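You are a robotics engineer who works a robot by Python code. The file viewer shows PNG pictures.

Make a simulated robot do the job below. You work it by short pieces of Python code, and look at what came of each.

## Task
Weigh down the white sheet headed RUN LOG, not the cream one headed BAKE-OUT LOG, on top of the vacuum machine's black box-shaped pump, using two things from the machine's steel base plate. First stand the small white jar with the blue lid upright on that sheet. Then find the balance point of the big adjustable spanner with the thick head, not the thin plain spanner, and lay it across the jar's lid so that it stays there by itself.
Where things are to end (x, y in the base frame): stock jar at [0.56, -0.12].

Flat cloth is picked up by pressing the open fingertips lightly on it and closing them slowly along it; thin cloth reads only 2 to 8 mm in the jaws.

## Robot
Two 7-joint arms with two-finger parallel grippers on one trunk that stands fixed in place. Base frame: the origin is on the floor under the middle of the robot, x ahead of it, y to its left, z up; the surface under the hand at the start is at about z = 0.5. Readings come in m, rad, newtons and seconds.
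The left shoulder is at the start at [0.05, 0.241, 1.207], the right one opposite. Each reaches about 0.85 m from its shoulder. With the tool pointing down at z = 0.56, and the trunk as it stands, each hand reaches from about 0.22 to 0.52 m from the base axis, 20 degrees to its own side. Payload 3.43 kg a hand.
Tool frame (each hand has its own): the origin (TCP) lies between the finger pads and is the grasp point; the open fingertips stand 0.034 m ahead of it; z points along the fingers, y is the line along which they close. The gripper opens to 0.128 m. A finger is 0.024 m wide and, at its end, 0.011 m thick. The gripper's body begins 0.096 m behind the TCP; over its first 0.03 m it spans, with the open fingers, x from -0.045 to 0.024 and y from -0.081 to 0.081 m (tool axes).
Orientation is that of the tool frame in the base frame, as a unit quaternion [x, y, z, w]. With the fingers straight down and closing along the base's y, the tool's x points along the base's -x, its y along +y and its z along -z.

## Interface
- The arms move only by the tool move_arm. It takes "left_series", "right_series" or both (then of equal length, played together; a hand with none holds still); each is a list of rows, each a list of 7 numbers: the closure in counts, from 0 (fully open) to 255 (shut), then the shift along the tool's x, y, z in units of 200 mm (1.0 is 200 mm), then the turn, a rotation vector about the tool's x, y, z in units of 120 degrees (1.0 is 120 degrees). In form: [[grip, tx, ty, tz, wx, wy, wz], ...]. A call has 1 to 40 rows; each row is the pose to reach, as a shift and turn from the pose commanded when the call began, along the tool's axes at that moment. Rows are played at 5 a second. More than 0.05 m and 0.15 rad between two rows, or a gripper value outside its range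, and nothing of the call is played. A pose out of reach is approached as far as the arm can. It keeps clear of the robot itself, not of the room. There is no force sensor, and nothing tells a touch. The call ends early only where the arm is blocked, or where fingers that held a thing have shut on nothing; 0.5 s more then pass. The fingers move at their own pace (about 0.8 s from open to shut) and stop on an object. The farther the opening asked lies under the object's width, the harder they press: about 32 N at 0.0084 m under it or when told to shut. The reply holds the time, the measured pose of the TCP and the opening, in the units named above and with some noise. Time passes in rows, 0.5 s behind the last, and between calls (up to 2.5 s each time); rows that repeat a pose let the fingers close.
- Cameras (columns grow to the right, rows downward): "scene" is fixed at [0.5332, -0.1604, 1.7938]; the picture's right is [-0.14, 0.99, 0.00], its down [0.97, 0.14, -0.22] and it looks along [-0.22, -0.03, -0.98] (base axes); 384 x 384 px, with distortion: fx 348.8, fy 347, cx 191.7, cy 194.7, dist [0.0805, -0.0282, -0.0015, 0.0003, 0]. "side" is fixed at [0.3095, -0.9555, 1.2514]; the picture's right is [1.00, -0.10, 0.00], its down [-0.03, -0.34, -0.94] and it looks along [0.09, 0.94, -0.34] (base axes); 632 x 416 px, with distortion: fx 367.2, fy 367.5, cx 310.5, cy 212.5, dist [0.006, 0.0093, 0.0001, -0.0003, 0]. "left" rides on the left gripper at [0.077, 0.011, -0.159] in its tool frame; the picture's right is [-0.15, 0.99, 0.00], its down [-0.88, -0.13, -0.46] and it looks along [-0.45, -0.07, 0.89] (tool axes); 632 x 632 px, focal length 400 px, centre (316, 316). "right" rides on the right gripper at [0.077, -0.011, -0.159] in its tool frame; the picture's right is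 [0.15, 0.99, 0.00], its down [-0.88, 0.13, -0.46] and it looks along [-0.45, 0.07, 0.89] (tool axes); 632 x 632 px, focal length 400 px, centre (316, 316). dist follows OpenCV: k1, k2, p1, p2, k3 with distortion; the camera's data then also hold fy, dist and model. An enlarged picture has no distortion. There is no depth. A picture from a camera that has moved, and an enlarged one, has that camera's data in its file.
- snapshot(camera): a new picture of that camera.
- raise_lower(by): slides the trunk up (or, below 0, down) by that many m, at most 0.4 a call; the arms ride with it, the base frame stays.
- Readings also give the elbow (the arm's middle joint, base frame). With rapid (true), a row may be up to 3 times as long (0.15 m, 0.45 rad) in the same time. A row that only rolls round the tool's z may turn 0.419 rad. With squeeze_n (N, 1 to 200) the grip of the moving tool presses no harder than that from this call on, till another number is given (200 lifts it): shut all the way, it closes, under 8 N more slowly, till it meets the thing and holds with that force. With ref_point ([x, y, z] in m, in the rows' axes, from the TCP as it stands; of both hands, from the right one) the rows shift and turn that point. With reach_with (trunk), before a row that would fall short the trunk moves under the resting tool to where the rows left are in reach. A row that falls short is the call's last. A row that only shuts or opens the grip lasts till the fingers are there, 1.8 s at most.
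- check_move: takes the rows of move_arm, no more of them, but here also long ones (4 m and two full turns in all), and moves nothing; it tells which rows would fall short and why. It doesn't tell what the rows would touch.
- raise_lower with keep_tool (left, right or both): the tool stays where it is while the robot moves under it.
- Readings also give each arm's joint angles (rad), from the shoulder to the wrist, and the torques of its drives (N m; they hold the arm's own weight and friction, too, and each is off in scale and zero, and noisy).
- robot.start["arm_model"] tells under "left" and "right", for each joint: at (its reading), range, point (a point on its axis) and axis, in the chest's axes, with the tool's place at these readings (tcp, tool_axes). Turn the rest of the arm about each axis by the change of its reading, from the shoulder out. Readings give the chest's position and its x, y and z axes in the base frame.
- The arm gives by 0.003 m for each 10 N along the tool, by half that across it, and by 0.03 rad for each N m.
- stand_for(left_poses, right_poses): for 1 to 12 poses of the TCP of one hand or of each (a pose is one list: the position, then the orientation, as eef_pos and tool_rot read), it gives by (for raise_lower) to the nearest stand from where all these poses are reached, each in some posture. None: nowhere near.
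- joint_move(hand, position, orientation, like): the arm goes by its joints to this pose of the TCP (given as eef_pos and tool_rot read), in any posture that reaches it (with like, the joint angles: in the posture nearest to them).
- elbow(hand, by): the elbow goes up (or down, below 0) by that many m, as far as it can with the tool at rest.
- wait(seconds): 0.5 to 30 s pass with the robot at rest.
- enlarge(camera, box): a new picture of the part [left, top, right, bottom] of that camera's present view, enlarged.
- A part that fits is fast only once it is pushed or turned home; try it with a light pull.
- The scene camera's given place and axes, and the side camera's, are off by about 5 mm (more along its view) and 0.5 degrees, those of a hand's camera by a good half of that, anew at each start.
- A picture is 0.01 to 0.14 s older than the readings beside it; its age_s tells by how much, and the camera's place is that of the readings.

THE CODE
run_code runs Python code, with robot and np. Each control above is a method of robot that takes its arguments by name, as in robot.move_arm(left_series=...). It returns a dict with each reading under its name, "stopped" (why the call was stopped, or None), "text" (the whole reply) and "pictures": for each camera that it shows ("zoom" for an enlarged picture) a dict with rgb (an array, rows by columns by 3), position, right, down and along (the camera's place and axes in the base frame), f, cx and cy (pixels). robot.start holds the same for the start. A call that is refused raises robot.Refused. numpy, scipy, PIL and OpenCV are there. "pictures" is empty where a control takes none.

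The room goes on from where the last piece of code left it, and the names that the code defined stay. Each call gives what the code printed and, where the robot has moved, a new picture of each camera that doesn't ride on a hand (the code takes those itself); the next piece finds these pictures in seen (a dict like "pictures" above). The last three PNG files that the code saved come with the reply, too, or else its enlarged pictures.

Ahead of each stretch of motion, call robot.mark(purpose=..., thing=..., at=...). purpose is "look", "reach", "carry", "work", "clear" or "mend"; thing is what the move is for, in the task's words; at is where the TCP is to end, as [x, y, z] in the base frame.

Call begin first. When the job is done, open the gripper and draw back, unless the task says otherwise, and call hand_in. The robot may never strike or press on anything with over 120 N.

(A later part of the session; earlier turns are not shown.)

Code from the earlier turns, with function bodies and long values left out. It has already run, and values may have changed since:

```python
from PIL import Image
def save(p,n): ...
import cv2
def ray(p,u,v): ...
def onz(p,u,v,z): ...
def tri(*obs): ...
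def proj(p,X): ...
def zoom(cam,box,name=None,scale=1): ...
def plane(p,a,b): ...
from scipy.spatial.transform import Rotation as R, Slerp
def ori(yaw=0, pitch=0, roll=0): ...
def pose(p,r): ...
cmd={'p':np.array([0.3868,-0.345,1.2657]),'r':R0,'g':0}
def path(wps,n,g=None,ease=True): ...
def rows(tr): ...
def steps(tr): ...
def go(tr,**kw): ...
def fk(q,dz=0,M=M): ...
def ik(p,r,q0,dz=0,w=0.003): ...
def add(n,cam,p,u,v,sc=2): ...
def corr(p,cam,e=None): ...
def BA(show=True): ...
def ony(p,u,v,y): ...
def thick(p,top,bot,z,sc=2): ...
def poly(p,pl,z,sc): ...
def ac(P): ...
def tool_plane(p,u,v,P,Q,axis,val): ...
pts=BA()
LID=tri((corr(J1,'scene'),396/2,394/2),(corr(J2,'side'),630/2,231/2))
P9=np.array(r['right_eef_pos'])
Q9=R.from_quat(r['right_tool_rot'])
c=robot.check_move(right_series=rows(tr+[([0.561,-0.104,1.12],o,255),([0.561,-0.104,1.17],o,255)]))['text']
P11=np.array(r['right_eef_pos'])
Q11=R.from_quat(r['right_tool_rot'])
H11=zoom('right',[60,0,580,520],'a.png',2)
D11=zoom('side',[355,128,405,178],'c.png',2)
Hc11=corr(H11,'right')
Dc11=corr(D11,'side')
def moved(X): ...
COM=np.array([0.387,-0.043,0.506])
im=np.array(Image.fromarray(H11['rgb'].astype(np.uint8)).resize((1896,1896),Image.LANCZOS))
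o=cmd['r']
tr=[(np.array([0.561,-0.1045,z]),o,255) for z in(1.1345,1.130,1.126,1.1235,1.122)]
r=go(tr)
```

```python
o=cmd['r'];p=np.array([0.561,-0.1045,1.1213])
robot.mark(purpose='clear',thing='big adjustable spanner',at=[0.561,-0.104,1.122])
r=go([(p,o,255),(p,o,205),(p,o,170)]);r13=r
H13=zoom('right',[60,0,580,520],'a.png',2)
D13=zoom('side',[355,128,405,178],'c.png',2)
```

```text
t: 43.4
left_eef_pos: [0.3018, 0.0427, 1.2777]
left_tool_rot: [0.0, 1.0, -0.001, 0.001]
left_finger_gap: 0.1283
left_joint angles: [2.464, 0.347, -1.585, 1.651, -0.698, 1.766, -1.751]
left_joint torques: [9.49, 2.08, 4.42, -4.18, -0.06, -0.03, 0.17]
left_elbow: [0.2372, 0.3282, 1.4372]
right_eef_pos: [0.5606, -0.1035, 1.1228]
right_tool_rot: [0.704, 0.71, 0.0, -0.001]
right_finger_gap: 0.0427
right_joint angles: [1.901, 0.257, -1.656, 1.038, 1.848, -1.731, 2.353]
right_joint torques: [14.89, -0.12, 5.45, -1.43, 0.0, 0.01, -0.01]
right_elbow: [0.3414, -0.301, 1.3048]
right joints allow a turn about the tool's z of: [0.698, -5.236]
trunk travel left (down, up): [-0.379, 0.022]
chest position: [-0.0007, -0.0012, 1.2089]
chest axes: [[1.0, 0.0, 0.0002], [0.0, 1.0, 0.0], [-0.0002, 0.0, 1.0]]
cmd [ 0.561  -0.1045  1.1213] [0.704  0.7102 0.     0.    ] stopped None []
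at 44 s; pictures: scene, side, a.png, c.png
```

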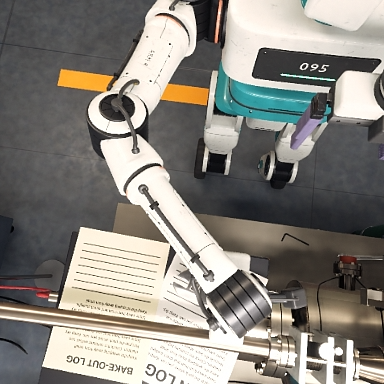

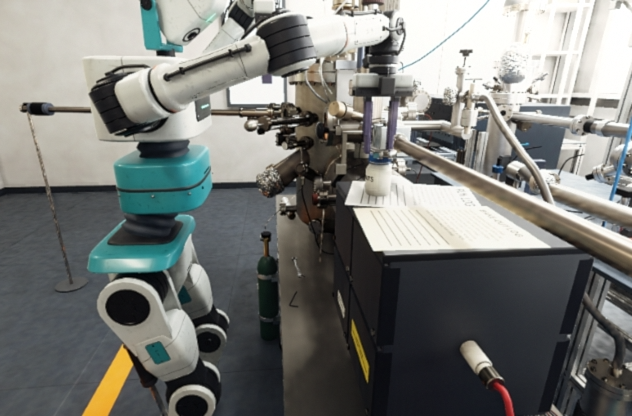

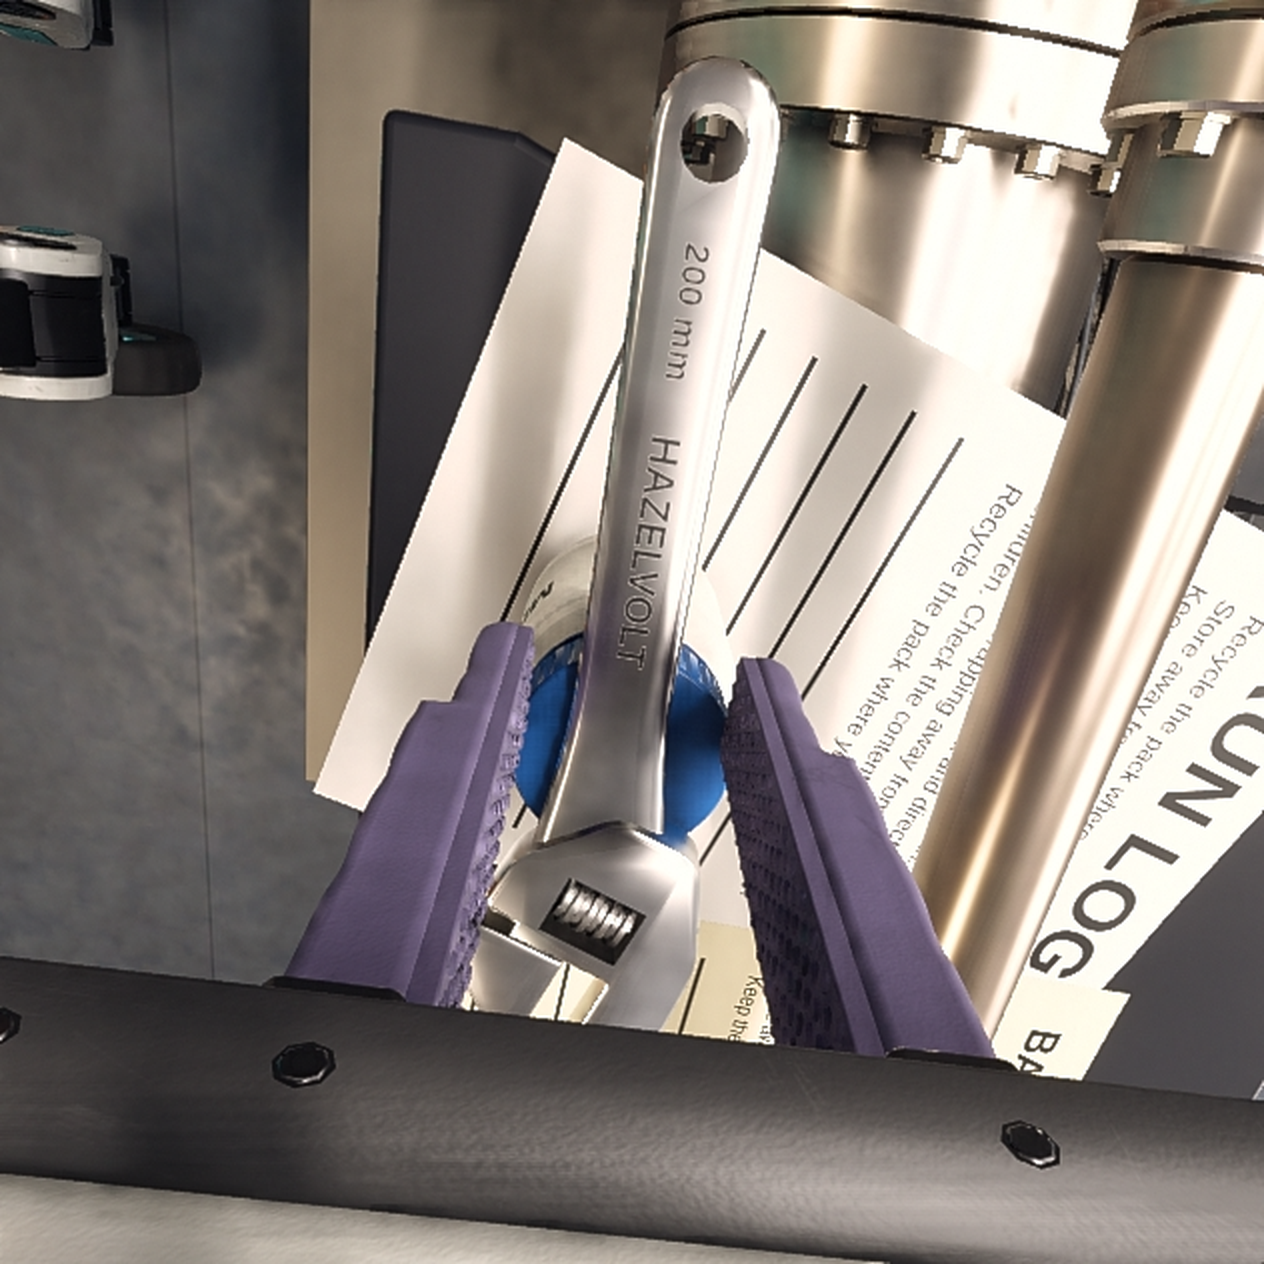

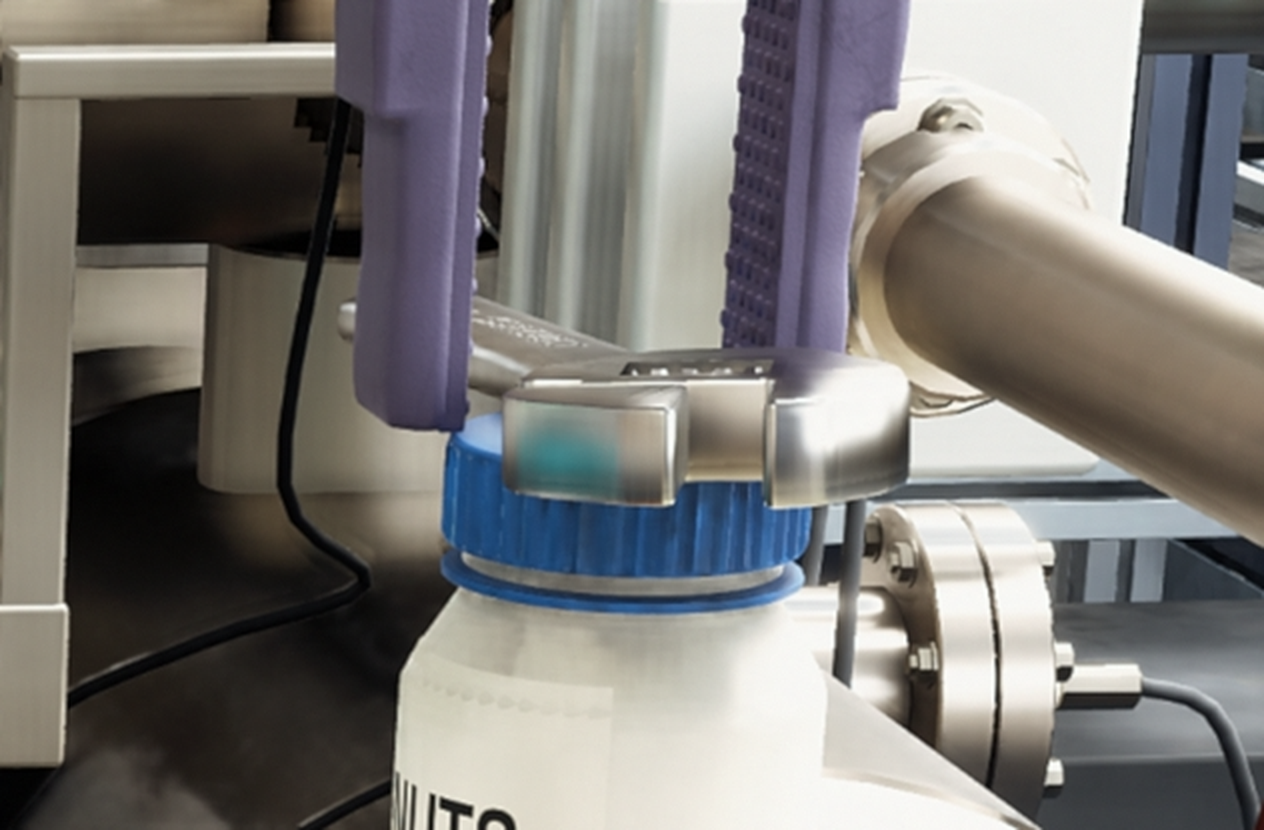

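```python
o=cmd['r']
tr=path([([0.561,-0.1045,1.15],o),([0.55,-0.112,1.175],o),([0.42,-0.26,1.19],o)],12)
tr=[(p,q,170*(1-np.clip((i-3)/4,0,1))) for i,(p,q,_) in enumerate(tr)]
print(np.array([np.r_[t[0],t[2]] for t in tr]))
print(steps(tr));c=robot.check_move(right_series=rows(tr))['text'];print(c)
assert c.startswith('every')
robot.mark(purpose='clear',thing='big adjustable spanner',at=[0.42,-0.26,1.19])
r=go(tr)
K1=zoom('scene',[165,240,290,345]);K2=zoom('side',[345,135,415,205])
robot.wait(seconds=2)
K3=zoom('scene',[165,240,290,345],'a.png',2.5);K4=zoom('side',[345,135,415,205],'c.png',2)
def shift(a,b,sl):
    f=lambda p:cv2.cvtColor(p['rgb'].astype(np.uint8),cv2.COLOR_RGB2GRAY)[sl].astype(np.float32)
    return cv2.phaseCorrelate(f(a),f(b))
print(shift(K1,K3,np.s_[110:220,20:380]),shift(K2,K4,np.s_[60:145,200:420]))
```

```text
[[  0.561   -0.1045   1.1262 170.    ]
 [  0.561   -0.1045   1.1406 170.    ]
 [  0.5573  -0.1069   1.1647 170.    ]
 [  0.5436  -0.1171   1.1773 170.    ]
 [  0.5292  -0.1301   1.1814 127.5   ]
 [  0.5134  -0.1462   1.1845  85.    ]
 [  0.4959  -0.1655   1.1869  42.5   ]
 [  0.4766  -0.1882   1.1885   0.    ]
 [  0.4555  -0.2143   1.1895   0.    ]
 [  0.4364  -0.2387   1.1899   0.    ]
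 [  0.4242  -0.2545   1.19     0.    ]
 [  0.42    -0.26     1.19     0.    ]]
(np.float64(0.0335900089067146), 0.0)
every row is in reach
t: 46.7
left_eef_pos: [0.3021, 0.0426, 1.2777]
left_tool_rot: [0.0, 1.0, -0.001, 0.0]
left_finger_gap: 0.1283
left_joint angles: [2.464, 0.346, -1.585, 1.649, -0.698, 1.768, -1.751]
left_joint torques: [9.88, 1.54, 4.41, -4.35, -0.11, -0.07, 0.16]
left_elbow: [0.2372, 0.3282, 1.4372]
right_eef_pos: [0.4186, -0.2599, 1.1911]
right_tool_rot: [0.704, 0.711, 0.0, -0.001]
right_finger_gap: 0.1281
right_joint angles: [2.243, 0.878, -1.752, 1.716, 2.047, -1.841, 2.426]
right_joint torques: [10.21, -3.54, 6.46, -2.39, -0.03, -0.14, -0.02]
right_elbow: [0.219, -0.4691, 1.3374]
right joints allow a turn about the tool's z of: [0.873, -5.411]
trunk travel left (down, up): [-0.379, 0.022]
chest position: [-0.0005, -0.0013, 1.2085]
chest axes: [[1.0, 0.0, 0.0], [0.0, 1.0, 0.0001], [0.0, -0.0001, 1.0]]
cmd [ 0.42 -0.26  1.19] [0.704  0.7102 0.     0.    ] stopped None []
((0.5565719938960285, -0.04492595078714601), 0.9038352839152018) ((-0.22561922630976028, -0.5025869976825774), 1.0107887294439621)
at 51 s; pictures: scene, side, a.png, c.png
```

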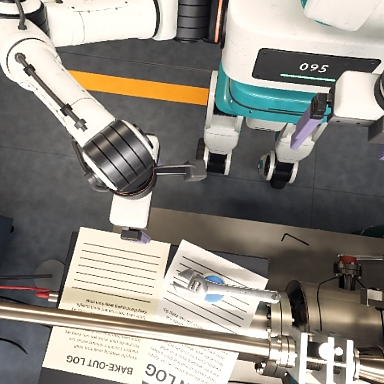

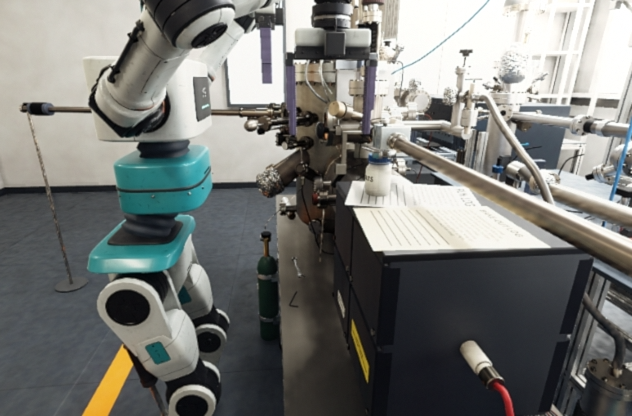

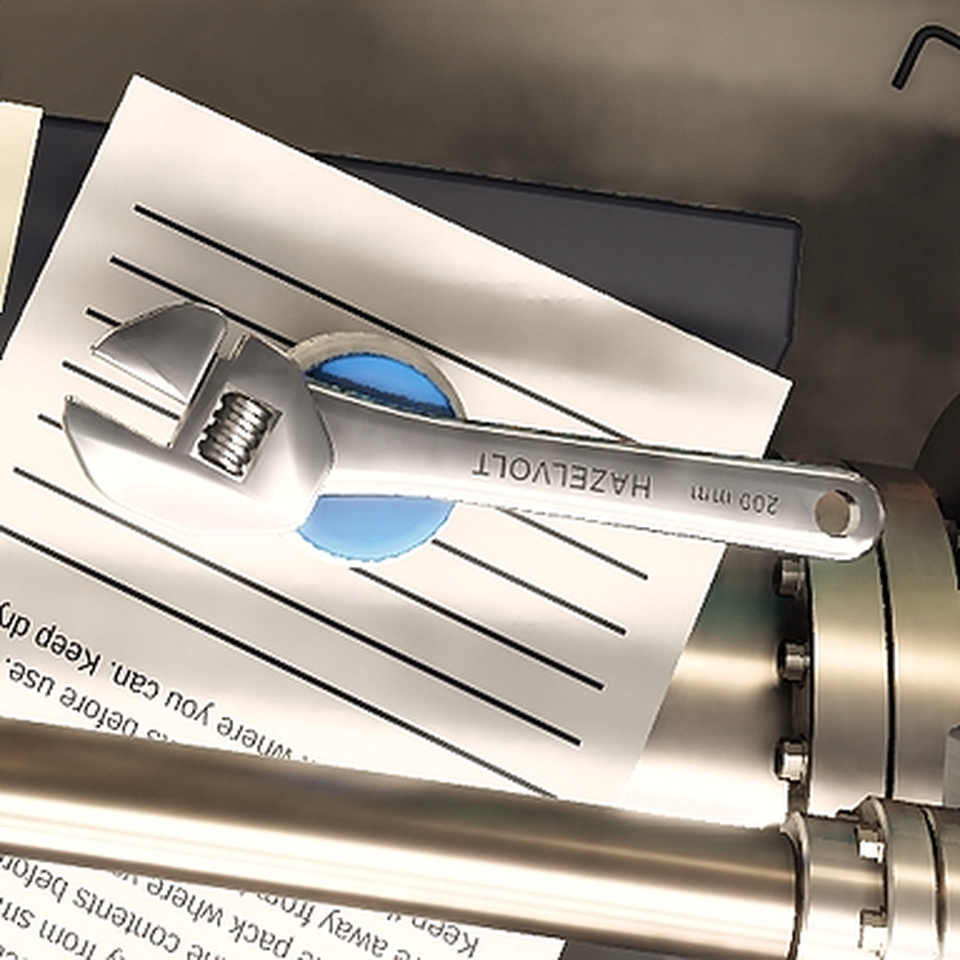

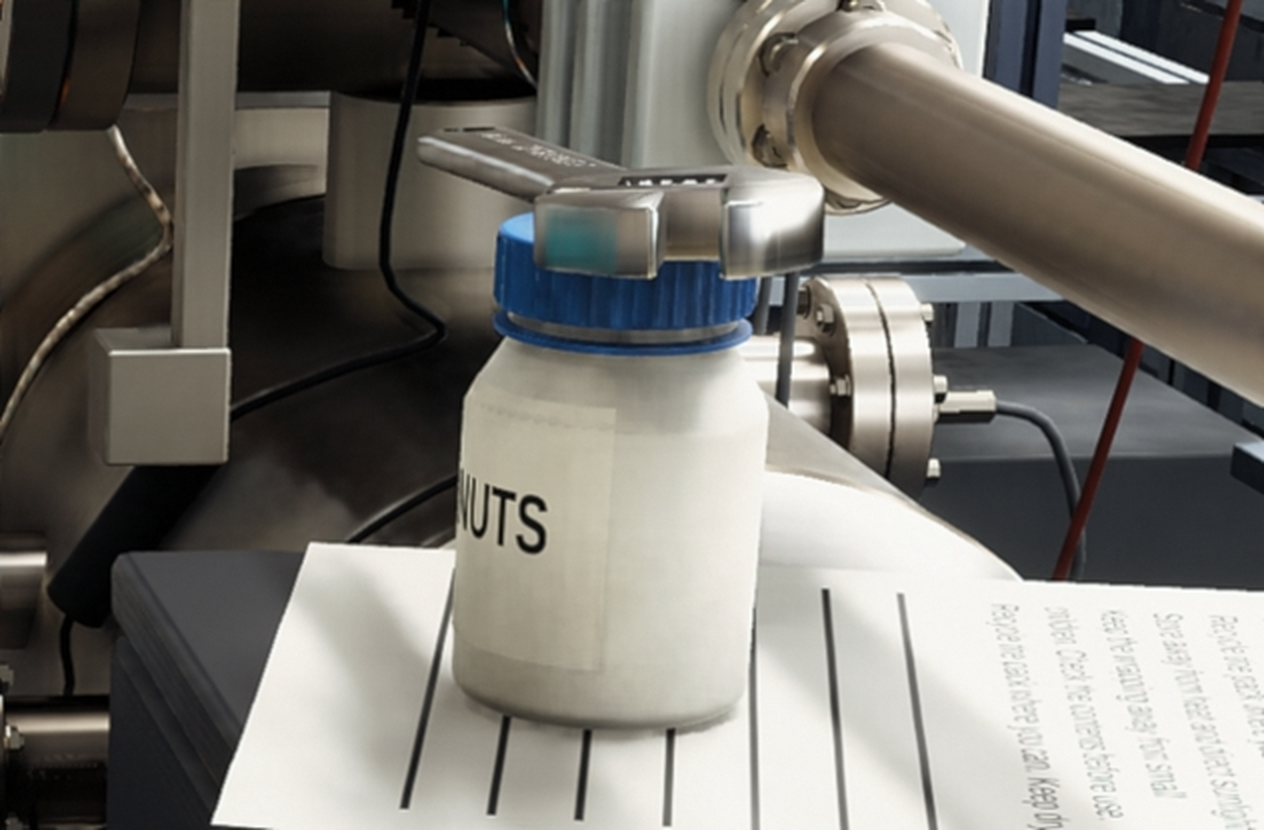

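Request:
hand_in()

```text
Handed in.
```

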